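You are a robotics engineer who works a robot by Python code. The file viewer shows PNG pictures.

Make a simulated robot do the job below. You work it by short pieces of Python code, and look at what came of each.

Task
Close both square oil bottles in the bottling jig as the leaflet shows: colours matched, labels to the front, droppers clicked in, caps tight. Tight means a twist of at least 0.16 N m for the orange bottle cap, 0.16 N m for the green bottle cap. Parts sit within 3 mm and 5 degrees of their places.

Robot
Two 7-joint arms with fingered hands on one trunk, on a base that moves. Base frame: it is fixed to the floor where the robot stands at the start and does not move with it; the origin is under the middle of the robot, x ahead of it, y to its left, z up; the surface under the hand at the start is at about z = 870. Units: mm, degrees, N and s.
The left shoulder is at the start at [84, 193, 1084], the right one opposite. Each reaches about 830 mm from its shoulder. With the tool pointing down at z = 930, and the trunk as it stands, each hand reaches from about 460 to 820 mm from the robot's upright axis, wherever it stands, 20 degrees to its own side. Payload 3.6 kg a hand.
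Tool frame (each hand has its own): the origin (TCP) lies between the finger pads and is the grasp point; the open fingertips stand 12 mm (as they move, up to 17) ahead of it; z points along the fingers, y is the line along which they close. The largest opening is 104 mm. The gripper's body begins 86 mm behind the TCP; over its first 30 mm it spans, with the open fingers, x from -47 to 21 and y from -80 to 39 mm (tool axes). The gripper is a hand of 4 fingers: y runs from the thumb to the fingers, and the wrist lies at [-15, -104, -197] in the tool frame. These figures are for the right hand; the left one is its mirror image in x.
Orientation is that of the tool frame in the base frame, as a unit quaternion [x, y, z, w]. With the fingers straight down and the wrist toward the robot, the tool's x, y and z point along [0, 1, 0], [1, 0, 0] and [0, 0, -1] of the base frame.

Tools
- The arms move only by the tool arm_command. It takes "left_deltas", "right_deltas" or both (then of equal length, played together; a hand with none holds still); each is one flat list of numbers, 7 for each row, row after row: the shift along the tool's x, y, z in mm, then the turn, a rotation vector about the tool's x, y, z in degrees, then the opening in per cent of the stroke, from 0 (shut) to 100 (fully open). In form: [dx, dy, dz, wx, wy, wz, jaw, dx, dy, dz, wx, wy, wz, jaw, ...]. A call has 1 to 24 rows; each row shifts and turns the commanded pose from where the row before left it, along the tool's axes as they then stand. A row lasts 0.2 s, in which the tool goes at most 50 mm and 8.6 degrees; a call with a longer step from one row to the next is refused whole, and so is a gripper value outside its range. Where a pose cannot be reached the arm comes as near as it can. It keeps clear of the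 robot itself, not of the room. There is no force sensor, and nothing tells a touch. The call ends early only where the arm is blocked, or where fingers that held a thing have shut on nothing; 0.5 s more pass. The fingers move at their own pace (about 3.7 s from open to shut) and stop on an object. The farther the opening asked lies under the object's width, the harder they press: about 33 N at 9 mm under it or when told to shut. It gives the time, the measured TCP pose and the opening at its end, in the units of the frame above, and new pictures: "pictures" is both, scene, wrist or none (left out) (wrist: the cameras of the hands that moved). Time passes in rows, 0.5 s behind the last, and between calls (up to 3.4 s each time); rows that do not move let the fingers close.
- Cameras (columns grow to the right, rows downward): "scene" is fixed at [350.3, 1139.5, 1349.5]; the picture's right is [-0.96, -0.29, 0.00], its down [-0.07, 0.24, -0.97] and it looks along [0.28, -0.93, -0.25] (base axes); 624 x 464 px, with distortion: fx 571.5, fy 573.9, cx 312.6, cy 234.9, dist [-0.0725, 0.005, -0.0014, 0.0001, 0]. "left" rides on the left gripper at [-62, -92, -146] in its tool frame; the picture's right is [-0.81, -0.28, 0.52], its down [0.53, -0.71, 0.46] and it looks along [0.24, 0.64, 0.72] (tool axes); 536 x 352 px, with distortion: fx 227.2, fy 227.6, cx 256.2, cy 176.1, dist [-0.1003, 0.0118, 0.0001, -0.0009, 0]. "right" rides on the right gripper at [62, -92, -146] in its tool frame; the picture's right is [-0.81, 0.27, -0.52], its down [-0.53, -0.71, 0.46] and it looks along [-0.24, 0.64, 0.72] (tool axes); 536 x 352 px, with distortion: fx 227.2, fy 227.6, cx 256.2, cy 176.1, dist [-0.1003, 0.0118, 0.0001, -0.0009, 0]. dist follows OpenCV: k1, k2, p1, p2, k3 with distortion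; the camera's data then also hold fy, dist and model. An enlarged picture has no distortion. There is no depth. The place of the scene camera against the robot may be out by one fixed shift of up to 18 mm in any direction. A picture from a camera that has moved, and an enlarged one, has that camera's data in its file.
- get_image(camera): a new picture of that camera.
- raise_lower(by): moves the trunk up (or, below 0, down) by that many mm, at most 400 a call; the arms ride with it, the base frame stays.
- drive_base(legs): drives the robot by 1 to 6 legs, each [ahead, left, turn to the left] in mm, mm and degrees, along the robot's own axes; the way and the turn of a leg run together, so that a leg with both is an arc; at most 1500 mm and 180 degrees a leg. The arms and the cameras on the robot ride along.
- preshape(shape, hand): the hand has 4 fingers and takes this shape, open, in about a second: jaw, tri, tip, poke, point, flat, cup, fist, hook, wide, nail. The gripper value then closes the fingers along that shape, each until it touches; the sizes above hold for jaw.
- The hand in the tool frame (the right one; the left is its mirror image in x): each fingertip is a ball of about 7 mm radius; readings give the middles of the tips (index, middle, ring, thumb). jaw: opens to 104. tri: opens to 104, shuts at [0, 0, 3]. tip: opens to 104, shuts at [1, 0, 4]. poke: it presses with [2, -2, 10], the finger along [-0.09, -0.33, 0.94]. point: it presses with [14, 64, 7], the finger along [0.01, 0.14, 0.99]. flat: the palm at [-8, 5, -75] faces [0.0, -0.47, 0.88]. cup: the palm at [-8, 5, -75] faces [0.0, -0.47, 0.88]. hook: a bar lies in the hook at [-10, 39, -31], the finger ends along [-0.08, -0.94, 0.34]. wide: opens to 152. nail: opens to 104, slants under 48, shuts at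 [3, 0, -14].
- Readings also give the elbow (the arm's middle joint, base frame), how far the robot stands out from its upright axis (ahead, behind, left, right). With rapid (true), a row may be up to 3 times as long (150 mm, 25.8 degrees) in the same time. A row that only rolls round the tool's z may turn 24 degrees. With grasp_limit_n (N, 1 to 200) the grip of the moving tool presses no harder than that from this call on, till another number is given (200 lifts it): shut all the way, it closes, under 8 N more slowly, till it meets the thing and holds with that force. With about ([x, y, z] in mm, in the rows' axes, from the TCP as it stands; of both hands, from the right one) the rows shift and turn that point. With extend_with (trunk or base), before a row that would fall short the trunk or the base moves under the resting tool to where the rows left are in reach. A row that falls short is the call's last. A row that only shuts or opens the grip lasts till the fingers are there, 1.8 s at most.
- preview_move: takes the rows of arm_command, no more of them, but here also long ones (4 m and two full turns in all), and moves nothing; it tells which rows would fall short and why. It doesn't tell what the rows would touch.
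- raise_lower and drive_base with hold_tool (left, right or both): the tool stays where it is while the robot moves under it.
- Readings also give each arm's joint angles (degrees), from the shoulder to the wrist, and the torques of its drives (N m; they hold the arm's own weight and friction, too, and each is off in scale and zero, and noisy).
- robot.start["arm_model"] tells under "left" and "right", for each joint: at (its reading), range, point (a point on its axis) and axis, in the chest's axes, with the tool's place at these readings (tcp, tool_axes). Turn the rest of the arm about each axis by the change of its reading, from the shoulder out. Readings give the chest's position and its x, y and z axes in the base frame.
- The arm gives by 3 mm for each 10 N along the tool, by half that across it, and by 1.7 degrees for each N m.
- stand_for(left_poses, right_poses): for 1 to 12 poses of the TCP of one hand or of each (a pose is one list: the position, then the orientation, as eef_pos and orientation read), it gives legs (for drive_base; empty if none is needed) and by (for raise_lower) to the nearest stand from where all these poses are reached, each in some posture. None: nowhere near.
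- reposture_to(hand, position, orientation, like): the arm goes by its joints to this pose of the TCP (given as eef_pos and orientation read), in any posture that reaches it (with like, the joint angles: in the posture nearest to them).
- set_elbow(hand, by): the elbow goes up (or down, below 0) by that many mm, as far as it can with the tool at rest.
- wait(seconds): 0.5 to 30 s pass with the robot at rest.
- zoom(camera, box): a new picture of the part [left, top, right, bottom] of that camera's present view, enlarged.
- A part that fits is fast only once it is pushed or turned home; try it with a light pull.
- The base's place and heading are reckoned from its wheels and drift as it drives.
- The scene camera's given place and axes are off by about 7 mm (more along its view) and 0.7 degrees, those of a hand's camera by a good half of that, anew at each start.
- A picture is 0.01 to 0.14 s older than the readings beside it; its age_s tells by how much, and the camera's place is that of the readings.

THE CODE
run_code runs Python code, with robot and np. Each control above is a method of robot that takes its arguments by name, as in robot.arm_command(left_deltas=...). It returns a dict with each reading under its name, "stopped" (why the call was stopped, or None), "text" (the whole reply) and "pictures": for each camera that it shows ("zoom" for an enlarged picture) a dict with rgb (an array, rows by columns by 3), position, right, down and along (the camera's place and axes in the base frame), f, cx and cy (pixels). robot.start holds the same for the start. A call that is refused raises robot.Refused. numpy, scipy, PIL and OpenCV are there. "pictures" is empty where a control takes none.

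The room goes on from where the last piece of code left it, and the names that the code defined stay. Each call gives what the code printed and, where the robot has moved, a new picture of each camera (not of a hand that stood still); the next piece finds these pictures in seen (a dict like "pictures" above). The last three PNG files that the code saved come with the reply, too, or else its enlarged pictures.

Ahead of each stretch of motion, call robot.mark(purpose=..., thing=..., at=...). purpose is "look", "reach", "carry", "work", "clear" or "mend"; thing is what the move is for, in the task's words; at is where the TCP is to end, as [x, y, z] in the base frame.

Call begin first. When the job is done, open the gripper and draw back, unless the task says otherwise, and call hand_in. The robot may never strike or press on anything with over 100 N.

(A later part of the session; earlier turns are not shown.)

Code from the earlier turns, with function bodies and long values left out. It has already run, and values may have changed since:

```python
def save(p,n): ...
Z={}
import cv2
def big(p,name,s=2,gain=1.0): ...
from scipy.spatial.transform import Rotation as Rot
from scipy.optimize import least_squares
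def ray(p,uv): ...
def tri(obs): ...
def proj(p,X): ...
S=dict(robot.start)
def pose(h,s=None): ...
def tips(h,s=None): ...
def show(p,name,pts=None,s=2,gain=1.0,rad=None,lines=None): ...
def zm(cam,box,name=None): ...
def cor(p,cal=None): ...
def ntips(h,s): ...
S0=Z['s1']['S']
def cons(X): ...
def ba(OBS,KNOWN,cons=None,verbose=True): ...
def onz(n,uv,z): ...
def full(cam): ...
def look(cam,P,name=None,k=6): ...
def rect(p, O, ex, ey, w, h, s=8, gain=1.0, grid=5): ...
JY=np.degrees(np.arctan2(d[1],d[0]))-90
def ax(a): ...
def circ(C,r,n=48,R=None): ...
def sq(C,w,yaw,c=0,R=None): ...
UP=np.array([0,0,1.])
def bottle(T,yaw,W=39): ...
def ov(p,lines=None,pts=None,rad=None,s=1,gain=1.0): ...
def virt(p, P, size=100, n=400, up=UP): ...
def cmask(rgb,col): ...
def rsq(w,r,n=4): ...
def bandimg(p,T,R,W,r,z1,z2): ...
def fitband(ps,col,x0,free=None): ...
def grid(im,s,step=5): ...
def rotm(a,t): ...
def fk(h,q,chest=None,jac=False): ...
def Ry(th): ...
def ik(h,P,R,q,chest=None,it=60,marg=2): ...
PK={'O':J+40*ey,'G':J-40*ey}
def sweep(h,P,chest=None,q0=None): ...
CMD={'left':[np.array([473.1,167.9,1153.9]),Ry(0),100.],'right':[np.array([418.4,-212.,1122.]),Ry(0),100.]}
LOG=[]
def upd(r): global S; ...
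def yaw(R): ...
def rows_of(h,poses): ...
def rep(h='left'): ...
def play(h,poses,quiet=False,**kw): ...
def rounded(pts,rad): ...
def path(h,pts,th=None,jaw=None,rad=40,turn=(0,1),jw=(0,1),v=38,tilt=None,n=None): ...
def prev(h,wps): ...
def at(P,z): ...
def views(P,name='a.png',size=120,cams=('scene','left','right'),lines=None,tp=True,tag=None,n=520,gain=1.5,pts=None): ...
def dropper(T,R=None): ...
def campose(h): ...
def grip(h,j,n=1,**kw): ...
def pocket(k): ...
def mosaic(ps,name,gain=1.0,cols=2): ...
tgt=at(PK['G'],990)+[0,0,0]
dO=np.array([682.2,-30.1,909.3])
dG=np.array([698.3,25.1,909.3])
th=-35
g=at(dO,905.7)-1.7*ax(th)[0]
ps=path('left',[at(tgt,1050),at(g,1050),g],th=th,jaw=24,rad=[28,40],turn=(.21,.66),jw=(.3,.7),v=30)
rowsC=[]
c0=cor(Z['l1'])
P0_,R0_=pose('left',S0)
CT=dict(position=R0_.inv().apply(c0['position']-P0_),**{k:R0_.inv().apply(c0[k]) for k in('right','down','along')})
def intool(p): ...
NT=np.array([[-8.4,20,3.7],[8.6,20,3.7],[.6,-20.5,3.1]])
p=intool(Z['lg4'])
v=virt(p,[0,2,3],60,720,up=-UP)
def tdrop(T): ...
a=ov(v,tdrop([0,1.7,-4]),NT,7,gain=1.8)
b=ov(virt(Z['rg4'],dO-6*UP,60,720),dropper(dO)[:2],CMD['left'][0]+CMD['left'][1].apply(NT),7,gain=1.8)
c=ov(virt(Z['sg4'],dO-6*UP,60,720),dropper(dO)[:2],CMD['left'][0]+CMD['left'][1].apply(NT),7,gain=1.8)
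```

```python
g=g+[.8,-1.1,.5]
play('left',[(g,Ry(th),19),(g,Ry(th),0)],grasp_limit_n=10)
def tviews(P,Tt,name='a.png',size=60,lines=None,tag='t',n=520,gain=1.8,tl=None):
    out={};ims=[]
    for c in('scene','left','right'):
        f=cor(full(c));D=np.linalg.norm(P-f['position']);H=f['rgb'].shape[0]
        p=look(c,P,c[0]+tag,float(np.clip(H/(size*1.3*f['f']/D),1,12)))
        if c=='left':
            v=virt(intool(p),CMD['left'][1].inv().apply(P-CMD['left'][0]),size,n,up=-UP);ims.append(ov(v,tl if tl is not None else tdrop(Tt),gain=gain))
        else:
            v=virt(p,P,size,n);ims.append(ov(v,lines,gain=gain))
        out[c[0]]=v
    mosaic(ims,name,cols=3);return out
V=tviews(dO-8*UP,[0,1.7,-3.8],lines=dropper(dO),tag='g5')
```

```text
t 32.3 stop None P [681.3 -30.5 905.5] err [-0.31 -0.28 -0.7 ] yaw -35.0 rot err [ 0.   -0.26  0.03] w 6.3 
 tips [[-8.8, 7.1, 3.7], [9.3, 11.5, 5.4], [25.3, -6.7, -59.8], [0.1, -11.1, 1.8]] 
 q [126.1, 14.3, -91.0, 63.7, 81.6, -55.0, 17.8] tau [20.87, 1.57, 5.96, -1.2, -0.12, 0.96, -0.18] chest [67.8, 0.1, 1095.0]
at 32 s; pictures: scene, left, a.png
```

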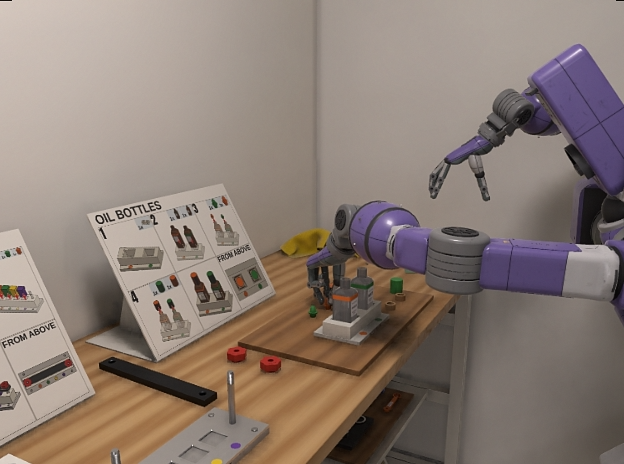

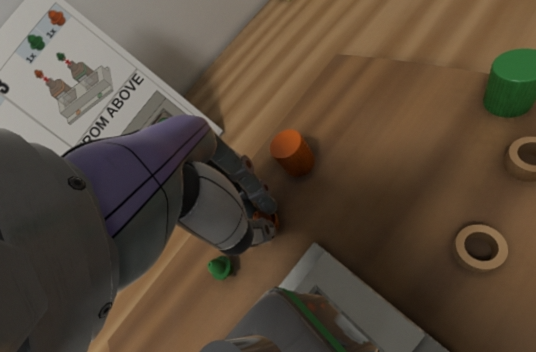

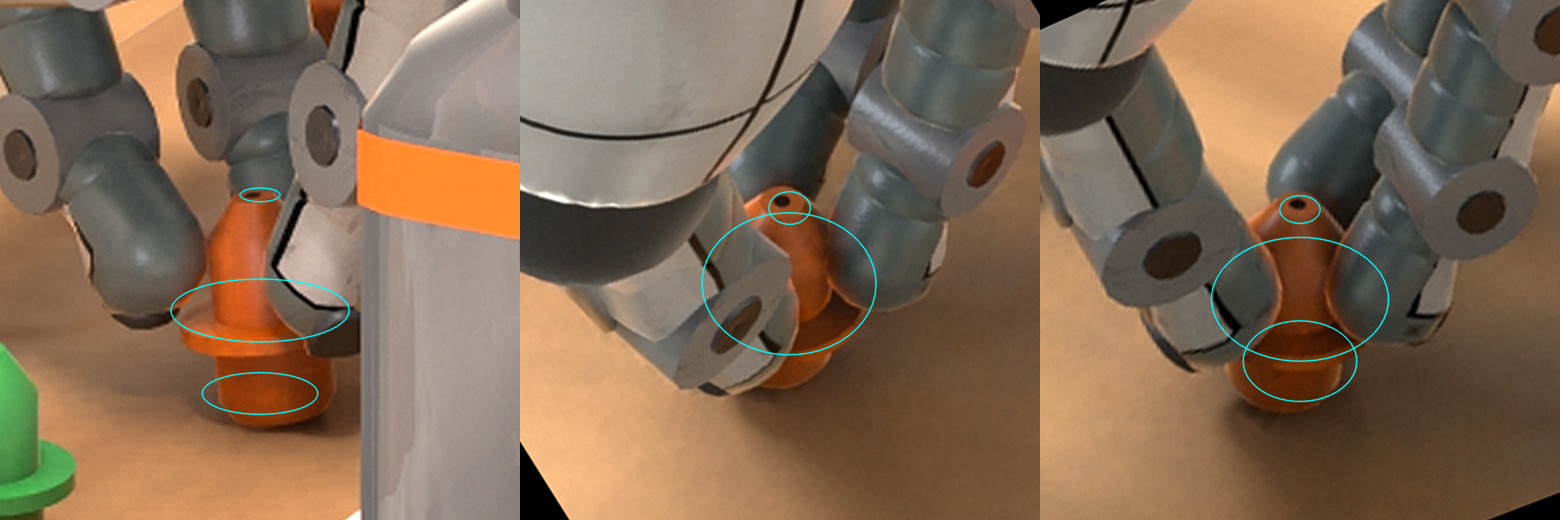

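```python
DPROF=[[(0,2.3),(5.2,6.15),(14.2,6.15)],[(14.2,10.3),(16.2,10.3)],[(16.2,6.7),(24.2,6.7),(26.2,5.0)]]
def axR(a,b): return Rot.from_rotvec(np.radians([a,b,0]))
def sil(p,T,R,prof):
    n=p['rgb'].shape[0];im=np.zeros((n,n),np.uint8)
    for part in prof:
        uv=np.concatenate([proj(p,circ(T-d*R.apply(UP),r,32,R)) for d,r in part])
        cv2.fillConvexPoly(im,cv2.convexHull(np.round(uv*16).astype(np.int32)),255,cv2.LINE_8,4)
    return im.astype(np.float32)/255
def omask(rgb,col):
    h=cv2.cvtColor(cv2.GaussianBlur(rgb,(0,0),1),cv2.COLOR_RGB2HSV).astype(float)
    if col=='G': return ((h[...,0]>40)&(h[...,0]<80)&(h[...,1]>95)).astype(np.float32)
    return ((h[...,0]<13)&(h[...,1]>185)).astype(np.float32)
def fzone(p,Pt,Rt,tp):
    n=p['rgb'].shape[0];im=np.zeros((n,n),np.uint8)
    for t in tp:
        s=np.sign(t[1])
        for a in np.linspace(0,1.6,9):
            Y=Pt+Rt.apply(np.array(t)+a*np.array([0,s*12,-13]));uv=proj(p,Y)[0];d=(Y-p['position'])@p['along']
            cv2.circle(im,(int(uv[0]),int(uv[1])),int(9.5*p['f']/d),1,-1)
    return im>0
def world(p,Pt,Rt):
    return {**p,'position':Pt+Rt.apply(p['position']),**{k:Rt.apply(p[k]) for k in('right','down','along')}}
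def fitpart(V,col,T0,prof,use='sr',ab=(0,0),name='b.png',zone=None):
    Pt,Rt=CMD['left'][:2];tp=np.array(S['left_fingertips'])[[0,1,3]]
    Vw={k:(world(v,Pt,Rt) if k=='l' else v) for k,v in V.items()}
    ps=[Vw[k] for k in use]
    ms=[omask(p['rgb'],col) for p in ps]
    wt=[((~fzone(p,Pt,Rt,tp))|(m>0))&(cv2.dilate(sil(p,np.array(T0),axR(*ab),prof),np.ones((61,61)))>0) for p,m in zip(ps,ms)]
    x0=np.r_[T0,ab]
    def res(v):
        x=x0+(v-10)*[1,1,1,3,3]
        return np.concatenate([cv2.GaussianBlur((sil(p,x[:3],axR(*x[3:]),prof)-m)*w,(0,0),2.5)[::3,::3].ravel() for p,m,w in zip(ps,ms,wt)])
    s=least_squares(res,np.full(5,10.),diff_step=.015,jac='3-point',max_nfev=30);x=x0+(s.x-10)*[1,1,1,3,3]
    ims=[]
    for k,p in Vw.items():
        im=np.clip(p['rgb']*1.7,0,255).astype(np.uint8)
        cs,_=cv2.findContours((sil(p,x[:3],axR(*x[3:]),prof)>0).astype(np.uint8),cv2.RETR_LIST,cv2.CHAIN_APPROX_NONE);cv2.drawContours(im,cs,-1,(0,255,255),1)
        cs,_=cv2.findContours(omask(p['rgb'],col).astype(np.uint8),cv2.RETR_LIST,cv2.CHAIN_APPROX_NONE);cv2.drawContours(im,cs,-1,(255,0,255),1)
        ims.append({'rgb':im})
    mosaic(ims,name,cols=3);print('top',x[:3],'tilt',x[3:],'cost',s.cost);return x
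x=fitpart(V,'O',dO,DPROF,'srl',(3,4))
```

```text
top [684.31 -30.43 908.71] tilt [ 5.16 11.55] cost 104.20082
at 32 s; pictures: b.png
```

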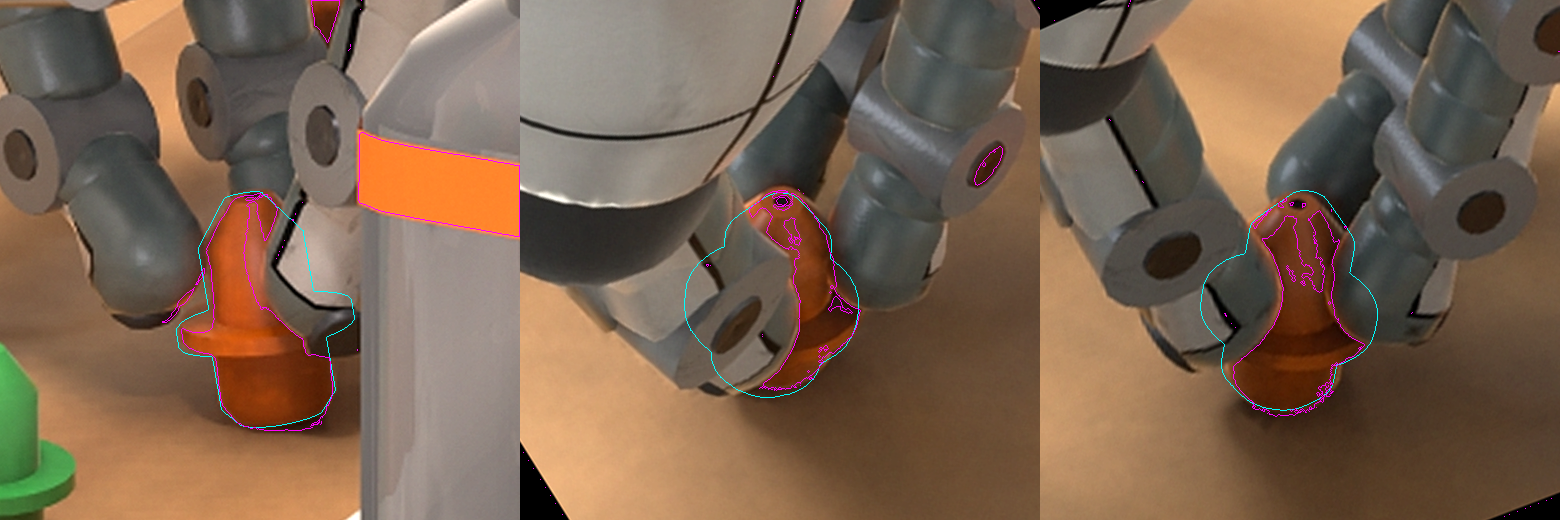

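```python
NK={k:at(PK[k],998.8) for k in 'OG'}
ims=[]
for k in 'OG':
    for c in('scene','right'):
        p=look(c,NK[k],c[0]+'nk'+k,8);ims.append(ov(virt(p,NK[k],40,400),[circ(NK[k],10.3),circ(NK[k],6.8)],gain=1.7))
mosaic(ims,'a.png',cols=4)
```

```text
at 32 s; pictures: a.png
```

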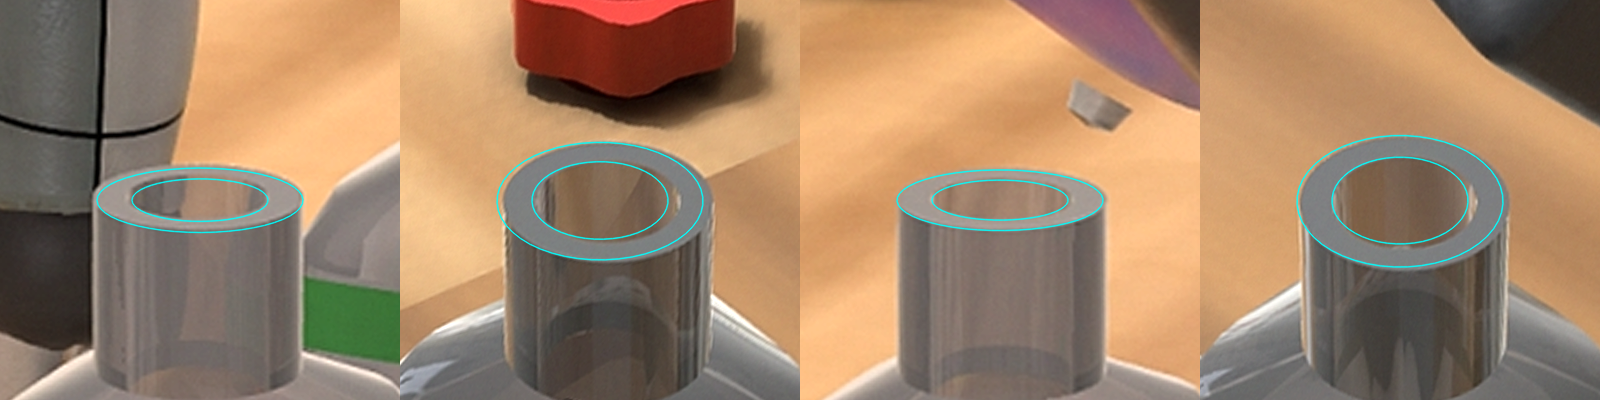

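```python
CS=cor(Z['s1'])['position'];CR=cor(Z['r1'])['position']
def lat(P,s,r):
    A=[]
    for c in(CS,CR):
        v=np.cross(np.array(P)-c,UP);A.append((v/np.linalg.norm(v))[:2])
    return np.r_[np.linalg.solve(A,[s,r]),0]
NK['O']=NK['O']+lat(NK['O'],-.1,.85);NK['G']=NK['G']+lat(NK['G'],.15,.45);print(NK)
Tt=Ry(th).inv().apply(np.array([682.8,-29.8,909.5])-g)
tl=[-1.5,-6.5,0];Rh=axR(*tl[:2])*Ry(th)
hv=at(NK['O'],1028.5)-Rh.apply(Tt)
robot.mark(purpose='carry',thing='orange dropper',at=list(hv-13.5*UP))
ps=path('left',[at(g,1052),at(hv,1052),hv],tilt=tl,rad=[40,25],turn=(.2,.85),v=28);print(len(ps))
play('left',ps)
def neck(k): return [circ(NK[k],10.45),circ(NK[k],6.9)]
V=tviews(NK['O']+12*UP,Tt,lines=dropper(at(NK['O'],1028.5))+neck('O'),tag='h5',size=52)
```

```text
{'O': array([610.38,  92.81, 998.8 ]), 'G': array([594.91,  14.56, 998.8 ])}
13
t 35.4 stop None P [ 609.7   90.  1022.6] err [ 0.13 -2.3  -2.5 ] yaw -34.9 rot err [0.16 0.13 0.24] w 4.8 
 tips [[-8.7, 5.9, 4.4], [8.8, 8.8, 3.4], [25.2, -4.0, -65.1], [0.5, -10.8, 3.3]] 
 q [136.4, 42.4, -85.2, 96.1, 83.4, -62.8, 22.1] tau [16.8, 0.34, 7.06, -1.96, -0.15, 1.25, -0.17] chest [67.4, 1.0, 1094.9]
at 35 s; pictures: scene, left, a.png
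```

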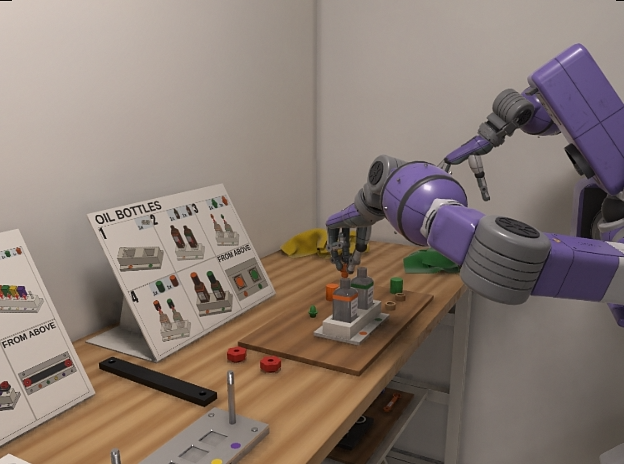

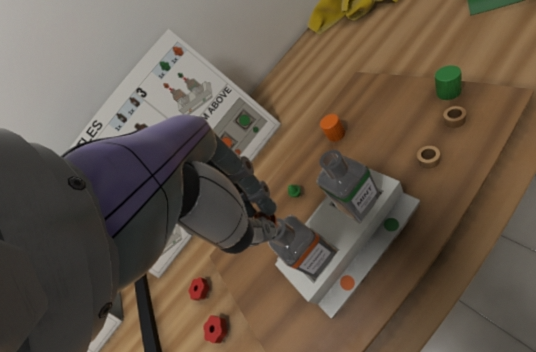

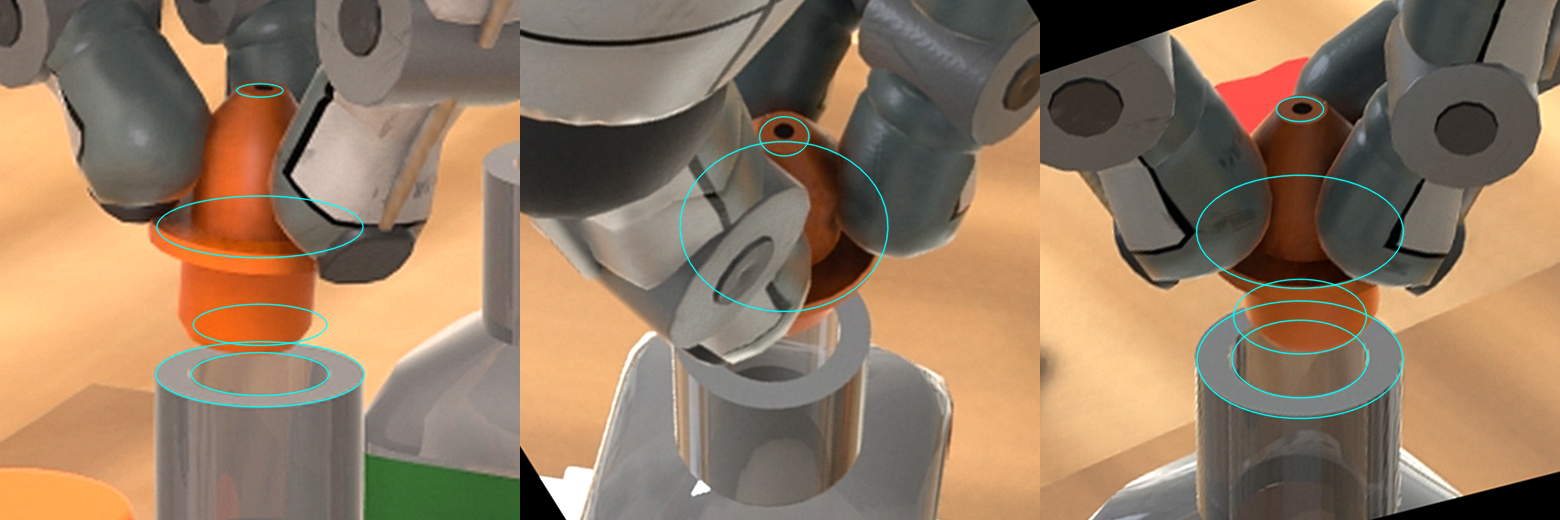

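```python
def level(T,top,bot,L,dz):
    # top, bot: lateral offsets (scene, right) in mm of the part's top and of a point L below it
    a=lat(T,*top);b=lat(T,*bot);u=a-b+L*UP;u/=np.linalg.norm(u);w=np.cross(u,UP);Q=Rot.from_rotvec(w/np.linalg.norm(w)*np.arcsin(np.linalg.norm(w)) if np.linalg.norm(w)>1e-9 else w)
    P,R,j=CMD['left'];print('turn',np.degrees(Q.as_rotvec()),'top off',a,'bot off',b)
    return np.array(T)+Q.apply(P-(T+a))+dz*UP,Q*R
def lin(P1,R1,n,j=None,h='left'):
    P,R,j0=CMD[h];j=j0 if j is None else j;w=(R1*R.inv()).as_rotvec()
    return [(P+(P1-P)*t,Rot.from_rotvec(w*t)*R,j0+(j-j0)*t) for t in np.arange(1,n+1)/n]
P1,R1=level(at(NK['O'],1028.7),(.25,.15),(-1.35,1.3),24,-2.5)
play('left',lin(P1,R1,2))
V=tviews(NK['O']+12*UP,Tt,lines=dropper(at(NK['O'],1026.2))+neck('O'),tag='h6',size=52)
```

```text
turn [ 0.12  3.96 -0.  ] top off [-0.17 -0.35  0.  ] bot off [ 1.49 -0.4   0.  ]
t 36.2 stop None P [ 608.9   91.6 1022.3] err [-0.59 -1.06 -0.35] yaw -34.8 rot err [-0.32 -0.15  0.13] w 4.8 
 tips [[-9.8, 7.1, 4.2], [8.8, 8.8, 3.4], [25.2, -4.0, -65.1], [0.5, -10.8, 3.3]] 
 q [136.2, 40.9, -84.6, 92.4, 87.3, -65.1, 19.7] tau [16.82, -0.17, 6.84, -1.99, -0.15, 1.29, -0.2] chest [67.5, 1.0, 1094.9]
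at 36 s; pictures: scene, a.png
```

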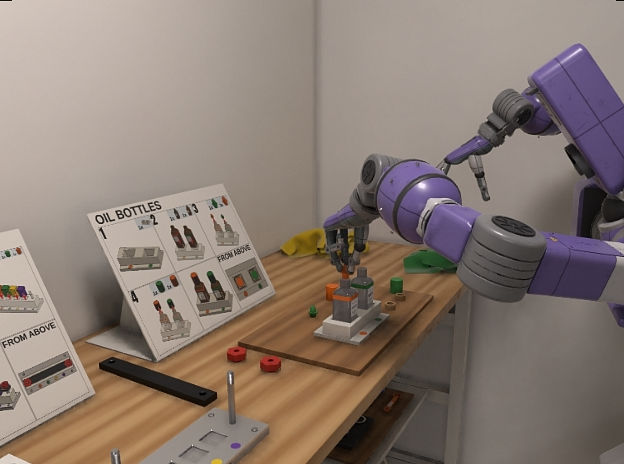

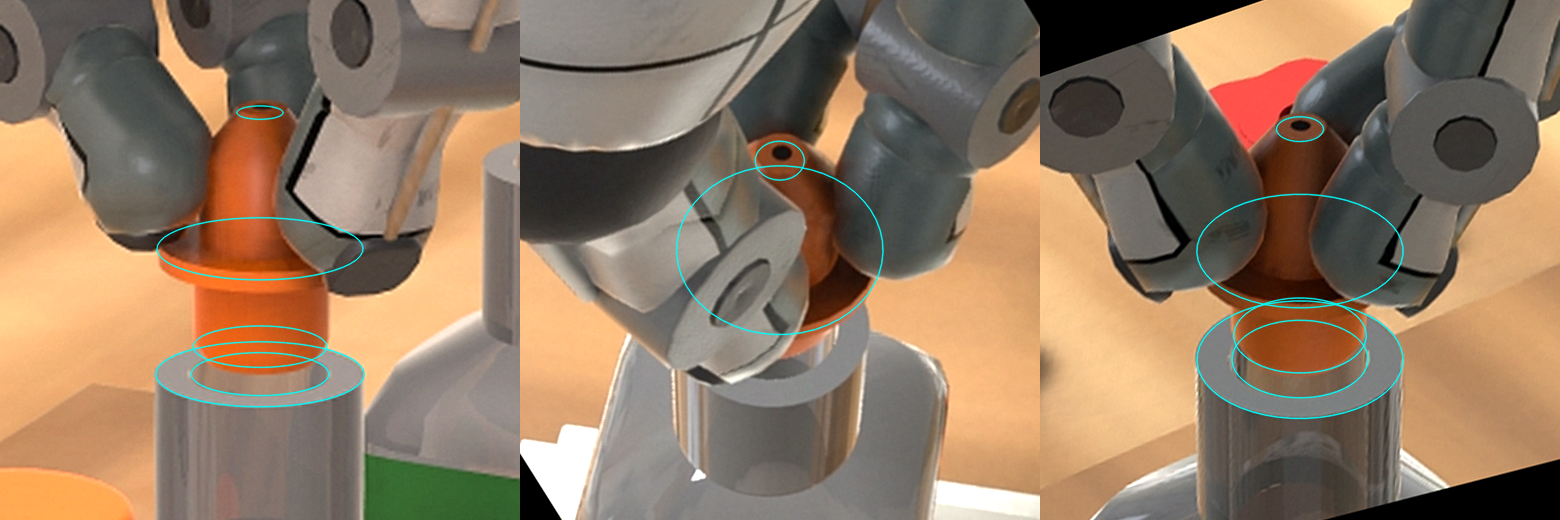

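```python
def wrench(ref,h='left'):
    q=S[h+'_joint angles'];_,_,Jm,_=fk(h,q,None,True);d=np.array(S[h+'_joint torques'])-np.array(ref[h+'_joint torques'])
    sg=np.array([.6,.6,.4,.4,.12,.12,.04]);A=Jm[:3].T/1000
    F=np.linalg.lstsq(A/sg[:,None],d/sg,rcond=None)[0];print('force by hand',F,'dtau',d);return F
ref=dict(S);P,R,_=CMD['left'];Ph=P.copy()
robot.mark(purpose='work',thing='orange dropper',at=list(P-15.5*UP))
play('left',lin(P-15.5*UP,R,5));wrench(ref)
V=tviews(NK['O']+6*UP,Tt,lines=dropper(at(NK['O'],1015))[:2]+neck('O')[:1],tag='h7',size=52)
```

```text
t 37.7 stop None P [ 608.8   92.8 1010. ] err [-0.69  0.14  2.85] yaw -34.8 rot err [-0.32 -0.15  0.13] w 5.4 
 tips [[-9.8, 7.1, 4.2], [8.8, 8.8, 3.4], [25.2, -4.0, -65.1], [-0.2, -10.0, 2.2]] 
 q [136.4, 41.5, -86.6, 93.4, 87.0, -63.2, 20.4] tau [13.38, 0.06, 4.2, -1.59, -0.01, -0.28, -0.25] chest [67.7, -0.8, 1093.5]
force by hand [-3.1   2.89 -5.76] dtau [-3.44  0.23 -2.64  0.4   0.14 -1.57 -0.05]
at 38 s; pictures: scene, left, a.png
```

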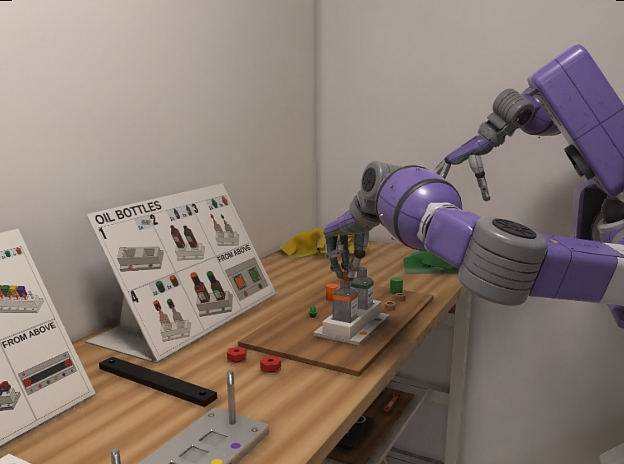

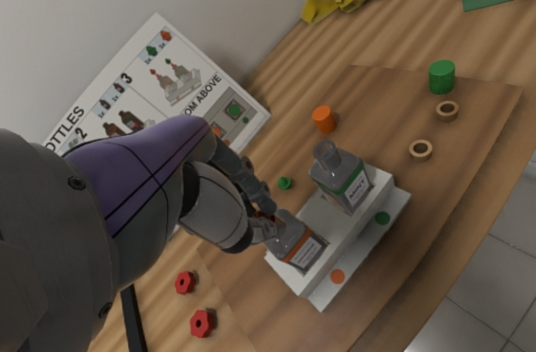

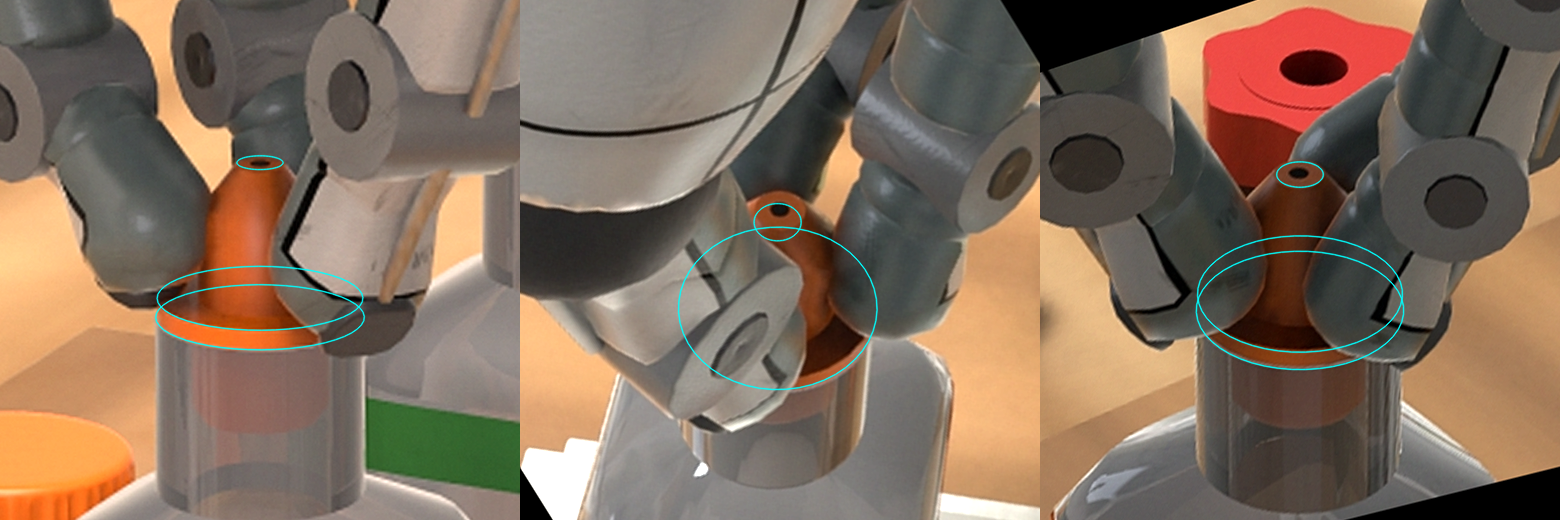

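```python
play('left',lin(Ph-20*UP,R,2));wrench(ref)
V=tviews(NK['O']+6*UP,Tt,lines=dropper(at(NK['O'],1015))[:1]+neck('O')[:1],tag='h8',size=52)
```

```text
t 38.3 stop None P [ 609.2   92.6 1009.8] err [-0.29 -0.06  7.15] yaw -34.7 rot err [-0.22 -0.36  0.29] w 5.3 
 tips [[-9.8, 7.1, 4.2], [8.8, 8.8, 3.4], [25.2, -4.0, -65.1], [-0.5, -9.8, 2.9]] 
 q [136.2, 41.5, -86.5, 93.3, 86.8, -63.0, 20.3] tau [9.24, 0.66, 2.33, -1.14, -0.15, -0.81, -0.29] chest [65.7, 0.7, 1093.5]
force by hand [ -1.81   2.77 -11.69] dtau [-7.58  0.83 -4.51  0.85  0.   -2.1  -0.09]
at 38 s; pictures: scene, a.png
```

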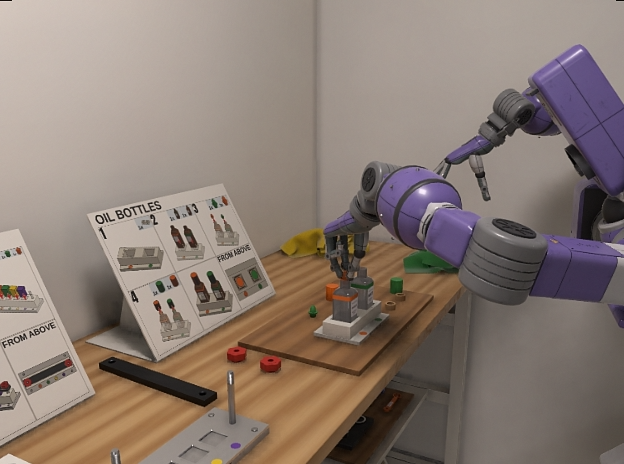

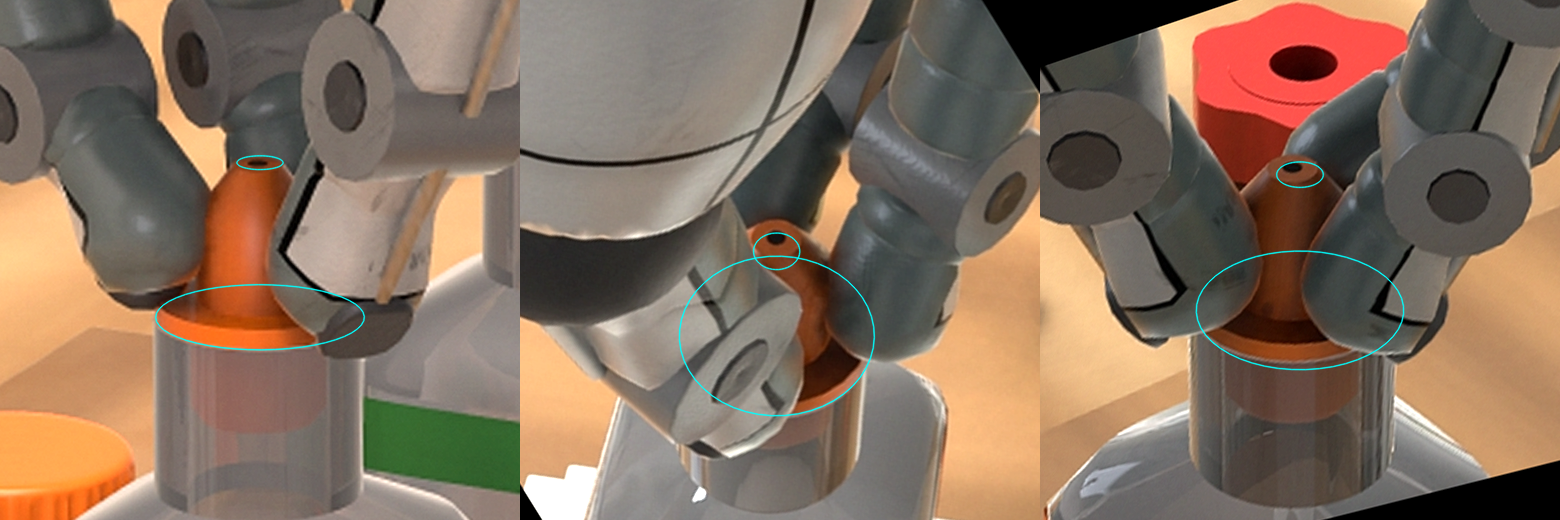

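```python
play('left',lin(Ph-8*UP,R,3));wrench(ref)
V=tviews(NK['O']+0*UP,Tt,lines=dropper(at(NK['O'],1015))[:1]+neck('O')[:1]+[sq(NK['O']-36.8*UP,39.3,JY,3)],tag='h9',size=90)
```

```text
t 39.4 stop None P [ 610.2   94.2 1011.2] err [ 0.71  1.54 -3.45] yaw -34.8 rot err [-0.02  0.26  0.13] w 4.6 
 tips [[-9.8, 7.1, 4.2], [8.8, 8.8, 3.4], [25.2, -4.0, -65.1], [-0.5, -9.8, 2.9]] 
 q [136.4, 41.2, -86.2, 92.6, 87.4, -64.0, 19.7] tau [18.79, 0.66, 7.72, -1.91, -0.12, 1.36, -0.14] chest [69.0, 0.4, 1094.1]
force by hand [-1.46  0.87  3.26] dtau [1.97 0.83 0.88 0.08 0.03 0.07 0.06]
at 39 s; pictures: scene, a.png
```

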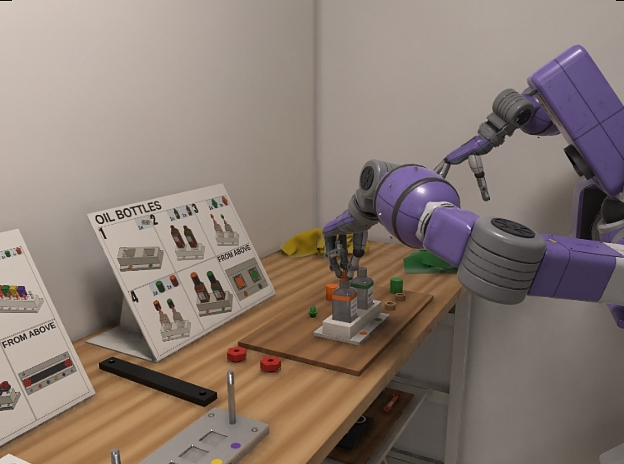

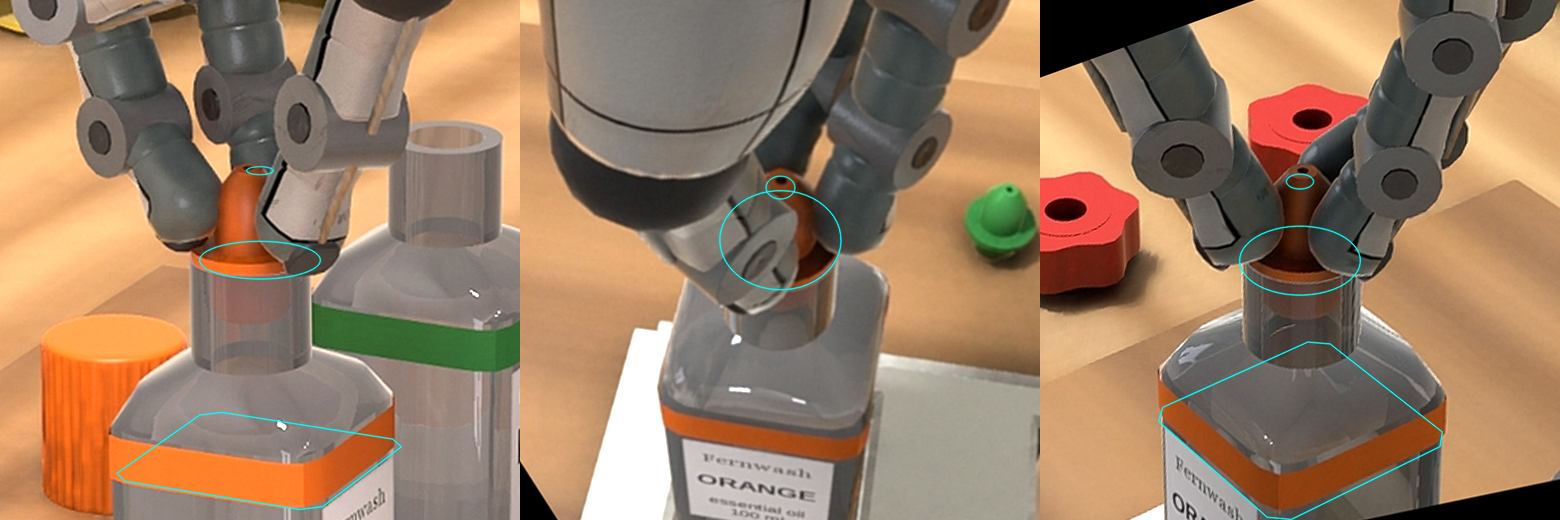

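```python
play('left',lin(Ph-5.5*UP,R,1));wrench(ref)
V=tviews(NK['O']+0*UP,Tt,lines=dropper(at(NK['O'],1015))[:1]+neck('O')[:1]+[sq(NK['O']-36.8*UP,39.3,JY,3)],tag='h9',size=90)
```

```text
t 40.0 stop None P [ 608.7   94.9 1015.6] err [-0.79  2.24 -1.55] yaw -34.8 rot err [-0.02  0.26  0.13] w 4.6 
 tips [[-9.8, 7.1, 4.2], [8.8, 8.8, 3.4], [25.2, -4.0, -65.1], [-0.5, -9.8, 2.9]] 
 q [136.6, 41.1, -85.9, 92.3, 87.7, -64.4, 19.5] tau [18.86, -0.28, 7.68, -2.24, -0.12, 1.32, -0.18] chest [69.0, 0.4, 1094.1]
force by hand [-1.26  0.87  3.  ] dtau [ 2.04 -0.11  0.84 -0.25  0.03  0.03  0.02]
at 40 s; pictures: scene, left, a.png
```

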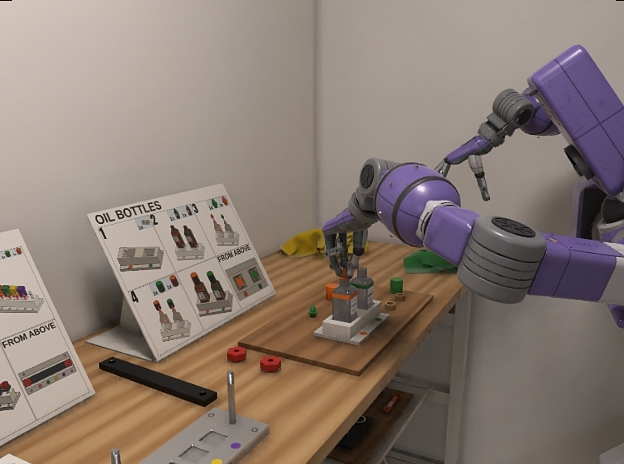

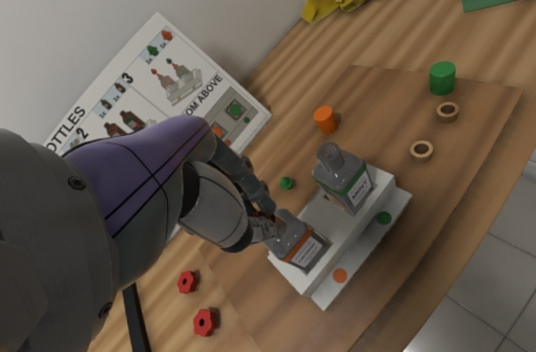

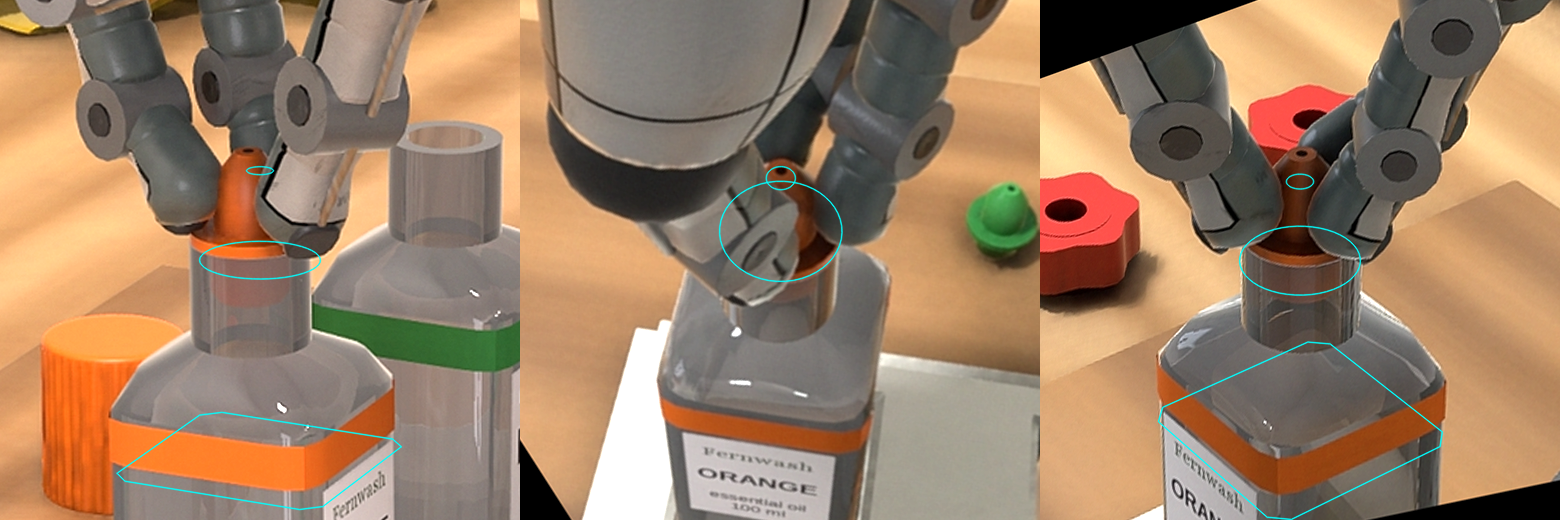

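```python
for s in LOG[-12:]:
    q=s['left_joint angles'];_,_,_,Pn=fk('left',q,None,True);print(s['t'],s['left_eef_pos'],s['left_elbow'],'j5pt',Pn[4],'wrist',Pn[5])
for n,uv in(('lg4',(392,234)),('lg1',(371,237)),('lh3',(410,178)),('lh5',(425,200))):
    s=Z[n]['S'];_,_,_,Pn=fk('left',s['left_joint angles'],None,True);a=(Pn[4]-Pn[5]);a/=np.linalg.norm(a)
    print(uv,[tuple(proj(cor(Z['f0scene']),Pn[5]+a*d)[0].round()) for d in(60,80,100,120)],(Pn[5]+a*90),np.linalg.norm(Pn[5]+a*90-CS))
```

```text
22.0 [595.1, 11.7, 1005.2] [378.2, 146.0, 1185.6] j5pt [ 449.84   79.67 1196.61] wrist [ 554.06  -86.16 1200.02]
22.9 [595.6, 15.5, 990.6] [378.3, 140.3, 1181.9] j5pt [ 453.18   79.03 1188.64] wrist [ 562.37  -83.59 1185.77]
24.5 [594.6, 14.4, 955.8] [385.0, 144.6, 1154.1] j5pt [ 459.32   81.27 1158.79] wrist [ 562.06  -85.33 1150.69]
25.8 [594.7, 11.9, 954.5] [385.2, 146.5, 1152.6] j5pt [ 459.14   80.9  1157.98] wrist [ 561.03  -86.19 1149.37]
30.6 [680.8, -26.9, 904.4] [391.5, 239.5, 1095.8] j5pt [ 476.46  192.76 1098.08] wrist [ 603.5    43.66 1100.09]
32.3 [681.3, -30.5, 905.5] [393.1, 238.4, 1096.9] j5pt [ 476.98  190.89 1098.29] wrist [ 604.52   42.22 1100.64]
35.4 [609.7, 90.0, 1022.6] [328.7, 378.1, 1142.1] j5pt [ 403.02  325.2  1165.68] wrist [ 512.14  167.85 1207.04]
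36.2 [608.9, 91.6, 1022.3] [333.6, 376.5, 1142.2] j5pt [ 409.81  321.72 1167.21] wrist [ 524.33  169.09 1211.53]
37.7 [608.8, 92.8, 1010.0] [331.9, 379.2, 1139.7] j5pt [ 408.42  323.57 1163.75] wrist [ 523.58  169.7  1201.66]
38.3 [609.2, 92.6, 1009.8] [332.6, 375.0, 1135.0] j5pt [ 408.73  323.72 1162.85] wrist [ 524.2   170.07 1200.74]
39.4 [610.2, 94.2, 1011.2] [333.9, 372.9, 1141.7] j5pt [ 409.6   322.98 1164.87] wrist [ 525.71  170.24 1204.4 ]
40.0 [608.7, 94.9, 1015.6] [329.5, 374.7, 1141.0] j5pt [ 409.64  322.85 1166.73] wrist [ 525.85  170.59 1207.77]
(392, 234) [(np.float64(370.0), np.float64(230.0)), (np.float64(375.0), np.float64(232.0)), (np.float64(380.0), np.float64(235.0)), (np.float64(386.0), np.float64(237.0))] [ 545.13  112.16 1099.17] 1060.8960262701357
(371, 237) [(np.float64(357.0), np.float64(227.0)), (np.float64(364.0), np.float64(232.0)), (np.float64(371.0), np.float64(237.0)), (np.float64(379.0), np.float64(242.0))] [ 540.63  225.   1124.14] 946.6382477801744
(410, 178) [(np.float64(401.0), np.float64(176.0)), (np.float64(405.0), np.float64(177.0)), (np.float64(409.0), np.float64(178.0)), (np.float64(414.0), np.float64(179.0))] [ 512.21   -8.88 1187.09] 1156.4761827373438
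(425, 200) [(np.float64(407.0), np.float64(193.0)), (np.float64(413.0), np.float64(198.0)), (np.float64(419.0), np.float64(202.0)), (np.float64(424.0), np.float64(208.0))] [ 462.01  240.14 1188.04] 905.9956439572229
at 40 s; pictures: none, as the robot has not moved
```

```python
P1=Ph-12.5*UP+[-.5,-.2,0]
play('left',lin(P1,R,2),quiet=True)
robot.mark(purpose='clear',thing='orange dropper',at=list(P1))
grip('left',24,quiet=True)
g=at(dG,906.2)-1.2*ax(th)[0]+[.6,-.8,0]
robot.mark(purpose='reach',thing='green dropper',at=list(g))
ps=path('left',[at(P1,1058),at(g,1058),g],rad=[22,50],turn=(.15,.6),v=30);print(len(ps))
play('left',ps)
def gviews(P,tag,size=60,tp=NT,lines=None,tl=None):
    V=tviews(P,None,tag=tag,size=size,tl=[])
    Pw=CMD['left'][0]+CMD['left'][1].apply(tp)
    mosaic([ov(V['s'],lines,Pw,7,gain=1.8),ov(V['l'],tl,tp,7,gain=1.8),ov(V['r'],lines,Pw,7,gain=1.8)],'a.png',cols=3);return V
V=gviews(dG-6*UP,'g6',lines=dropper(dG)[:2],tl=tdrop([0,1.2,-3.7]))
```

```text
12
t 45.0 stop None P [695.5  25.3 905.2] err [-2.42  0.31 -1.  ] yaw -35.0 rot err [ 0.15 -0.05 -0.01] w 26.0 
 tips [[-8.6, 19.3, 4.1], [8.9, 19.8, 3.9], [24.7, -7.3, -56.6], [0.3, -21.0, 2.4]] 
 q [125.4, 19.9, -89.1, 62.6, 84.9, -55.5, 9.5] tau [20.94, 0.48, 6.46, -0.89, 0.03, 1.32, -0.21] chest [68.9, 0.4, 1093.6]
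at 45 s; pictures: scene, left, a.png
```

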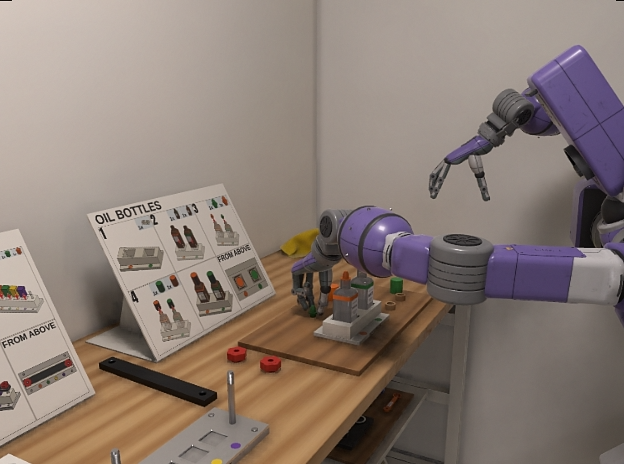

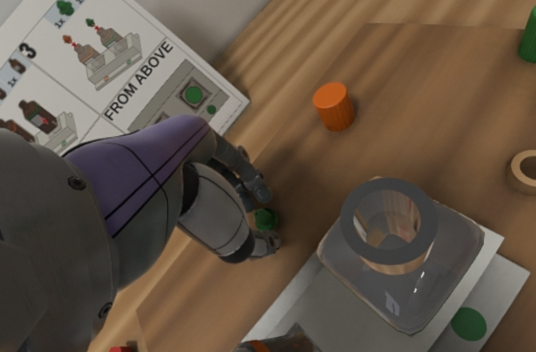

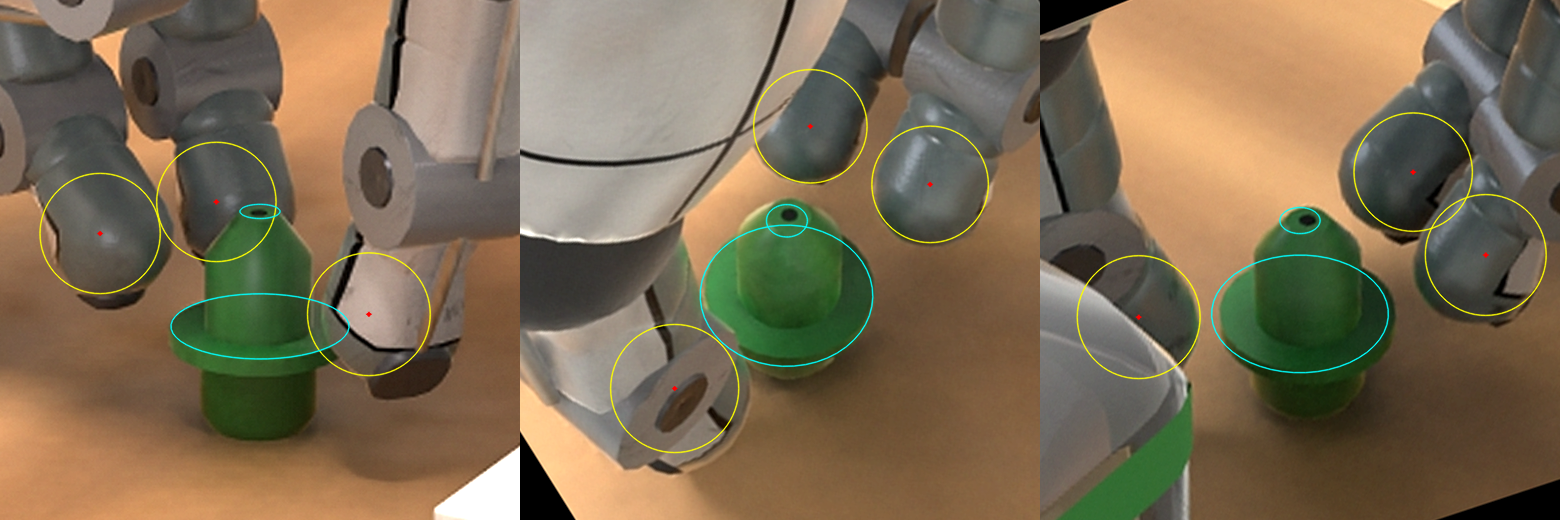

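```python
g=g+1.0*ax(th)[0]
play('left',[(g,Ry(th),19),(g,Ry(th),0)],grasp_limit_n=10)
V=tviews(dG-8*UP,[0,1.7,-3.8],lines=dropper(dG),tag='g7',name='b.png')
assert 3<S['left_gripper_width']<12
tl=[-1.4,-2.5,0];Rh=axR(*tl[:2])*Ry(th)
hv=at(NK['G'],1027.5)-Rh.apply(Tt)
robot.mark(purpose='carry',thing='green dropper',at=list(hv-12.5*UP))
ps=path('left',[at(g,1052),at(hv,1052),hv],tilt=tl,rad=[35,25],turn=(.2,.85),v=28);print(len(ps))
play('left',ps)
V=tviews(NK['G']+12*UP,Tt,lines=dropper(at(NK['G'],1027.5))+neck('G'),tag='h10',size=52)
```

```text
t 46.8 stop None P [697.4  25.2 906.1] err [-1.34  0.79 -0.1 ] yaw -35.1 rot err [ 0.    0.   -0.13] w 3.7 
 tips [[-9.5, 6.7, 3.9], [9.3, 8.8, 4.0], [25.8, -6.8, -59.0], [0.0, -11.0, 4.3]] 
 q [125.3, 19.5, -89.0, 62.0, 85.0, -55.5, 9.1] tau [20.75, 1.31, 6.16, -0.65, -0.03, 1.17, -0.17] chest [68.9, 0.4, 1093.6]
12
t 49.6 stop None P [ 592.9   14.1 1022.2] err [-0.96  0.05 -1.96] yaw -35.0 rot err [-0.05  0.07  0.02] w 3.7 
 tips [[-9.7, 6.5, 2.9], [9.3, 8.8, 4.0], [25.4, -4.9, -65.2], [-0.2, -9.8, 3.2]] 
 q [139.1, 31.6, -87.8, 93.4, 84.2, -64.6, 31.2] tau [17.4, 0.84, 6.98, -2.49, -0.15, 1.01, -0.18] chest [68.9, -0.9, 1094.3]
at 50 s; pictures: scene, left, b.png, a.png
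```

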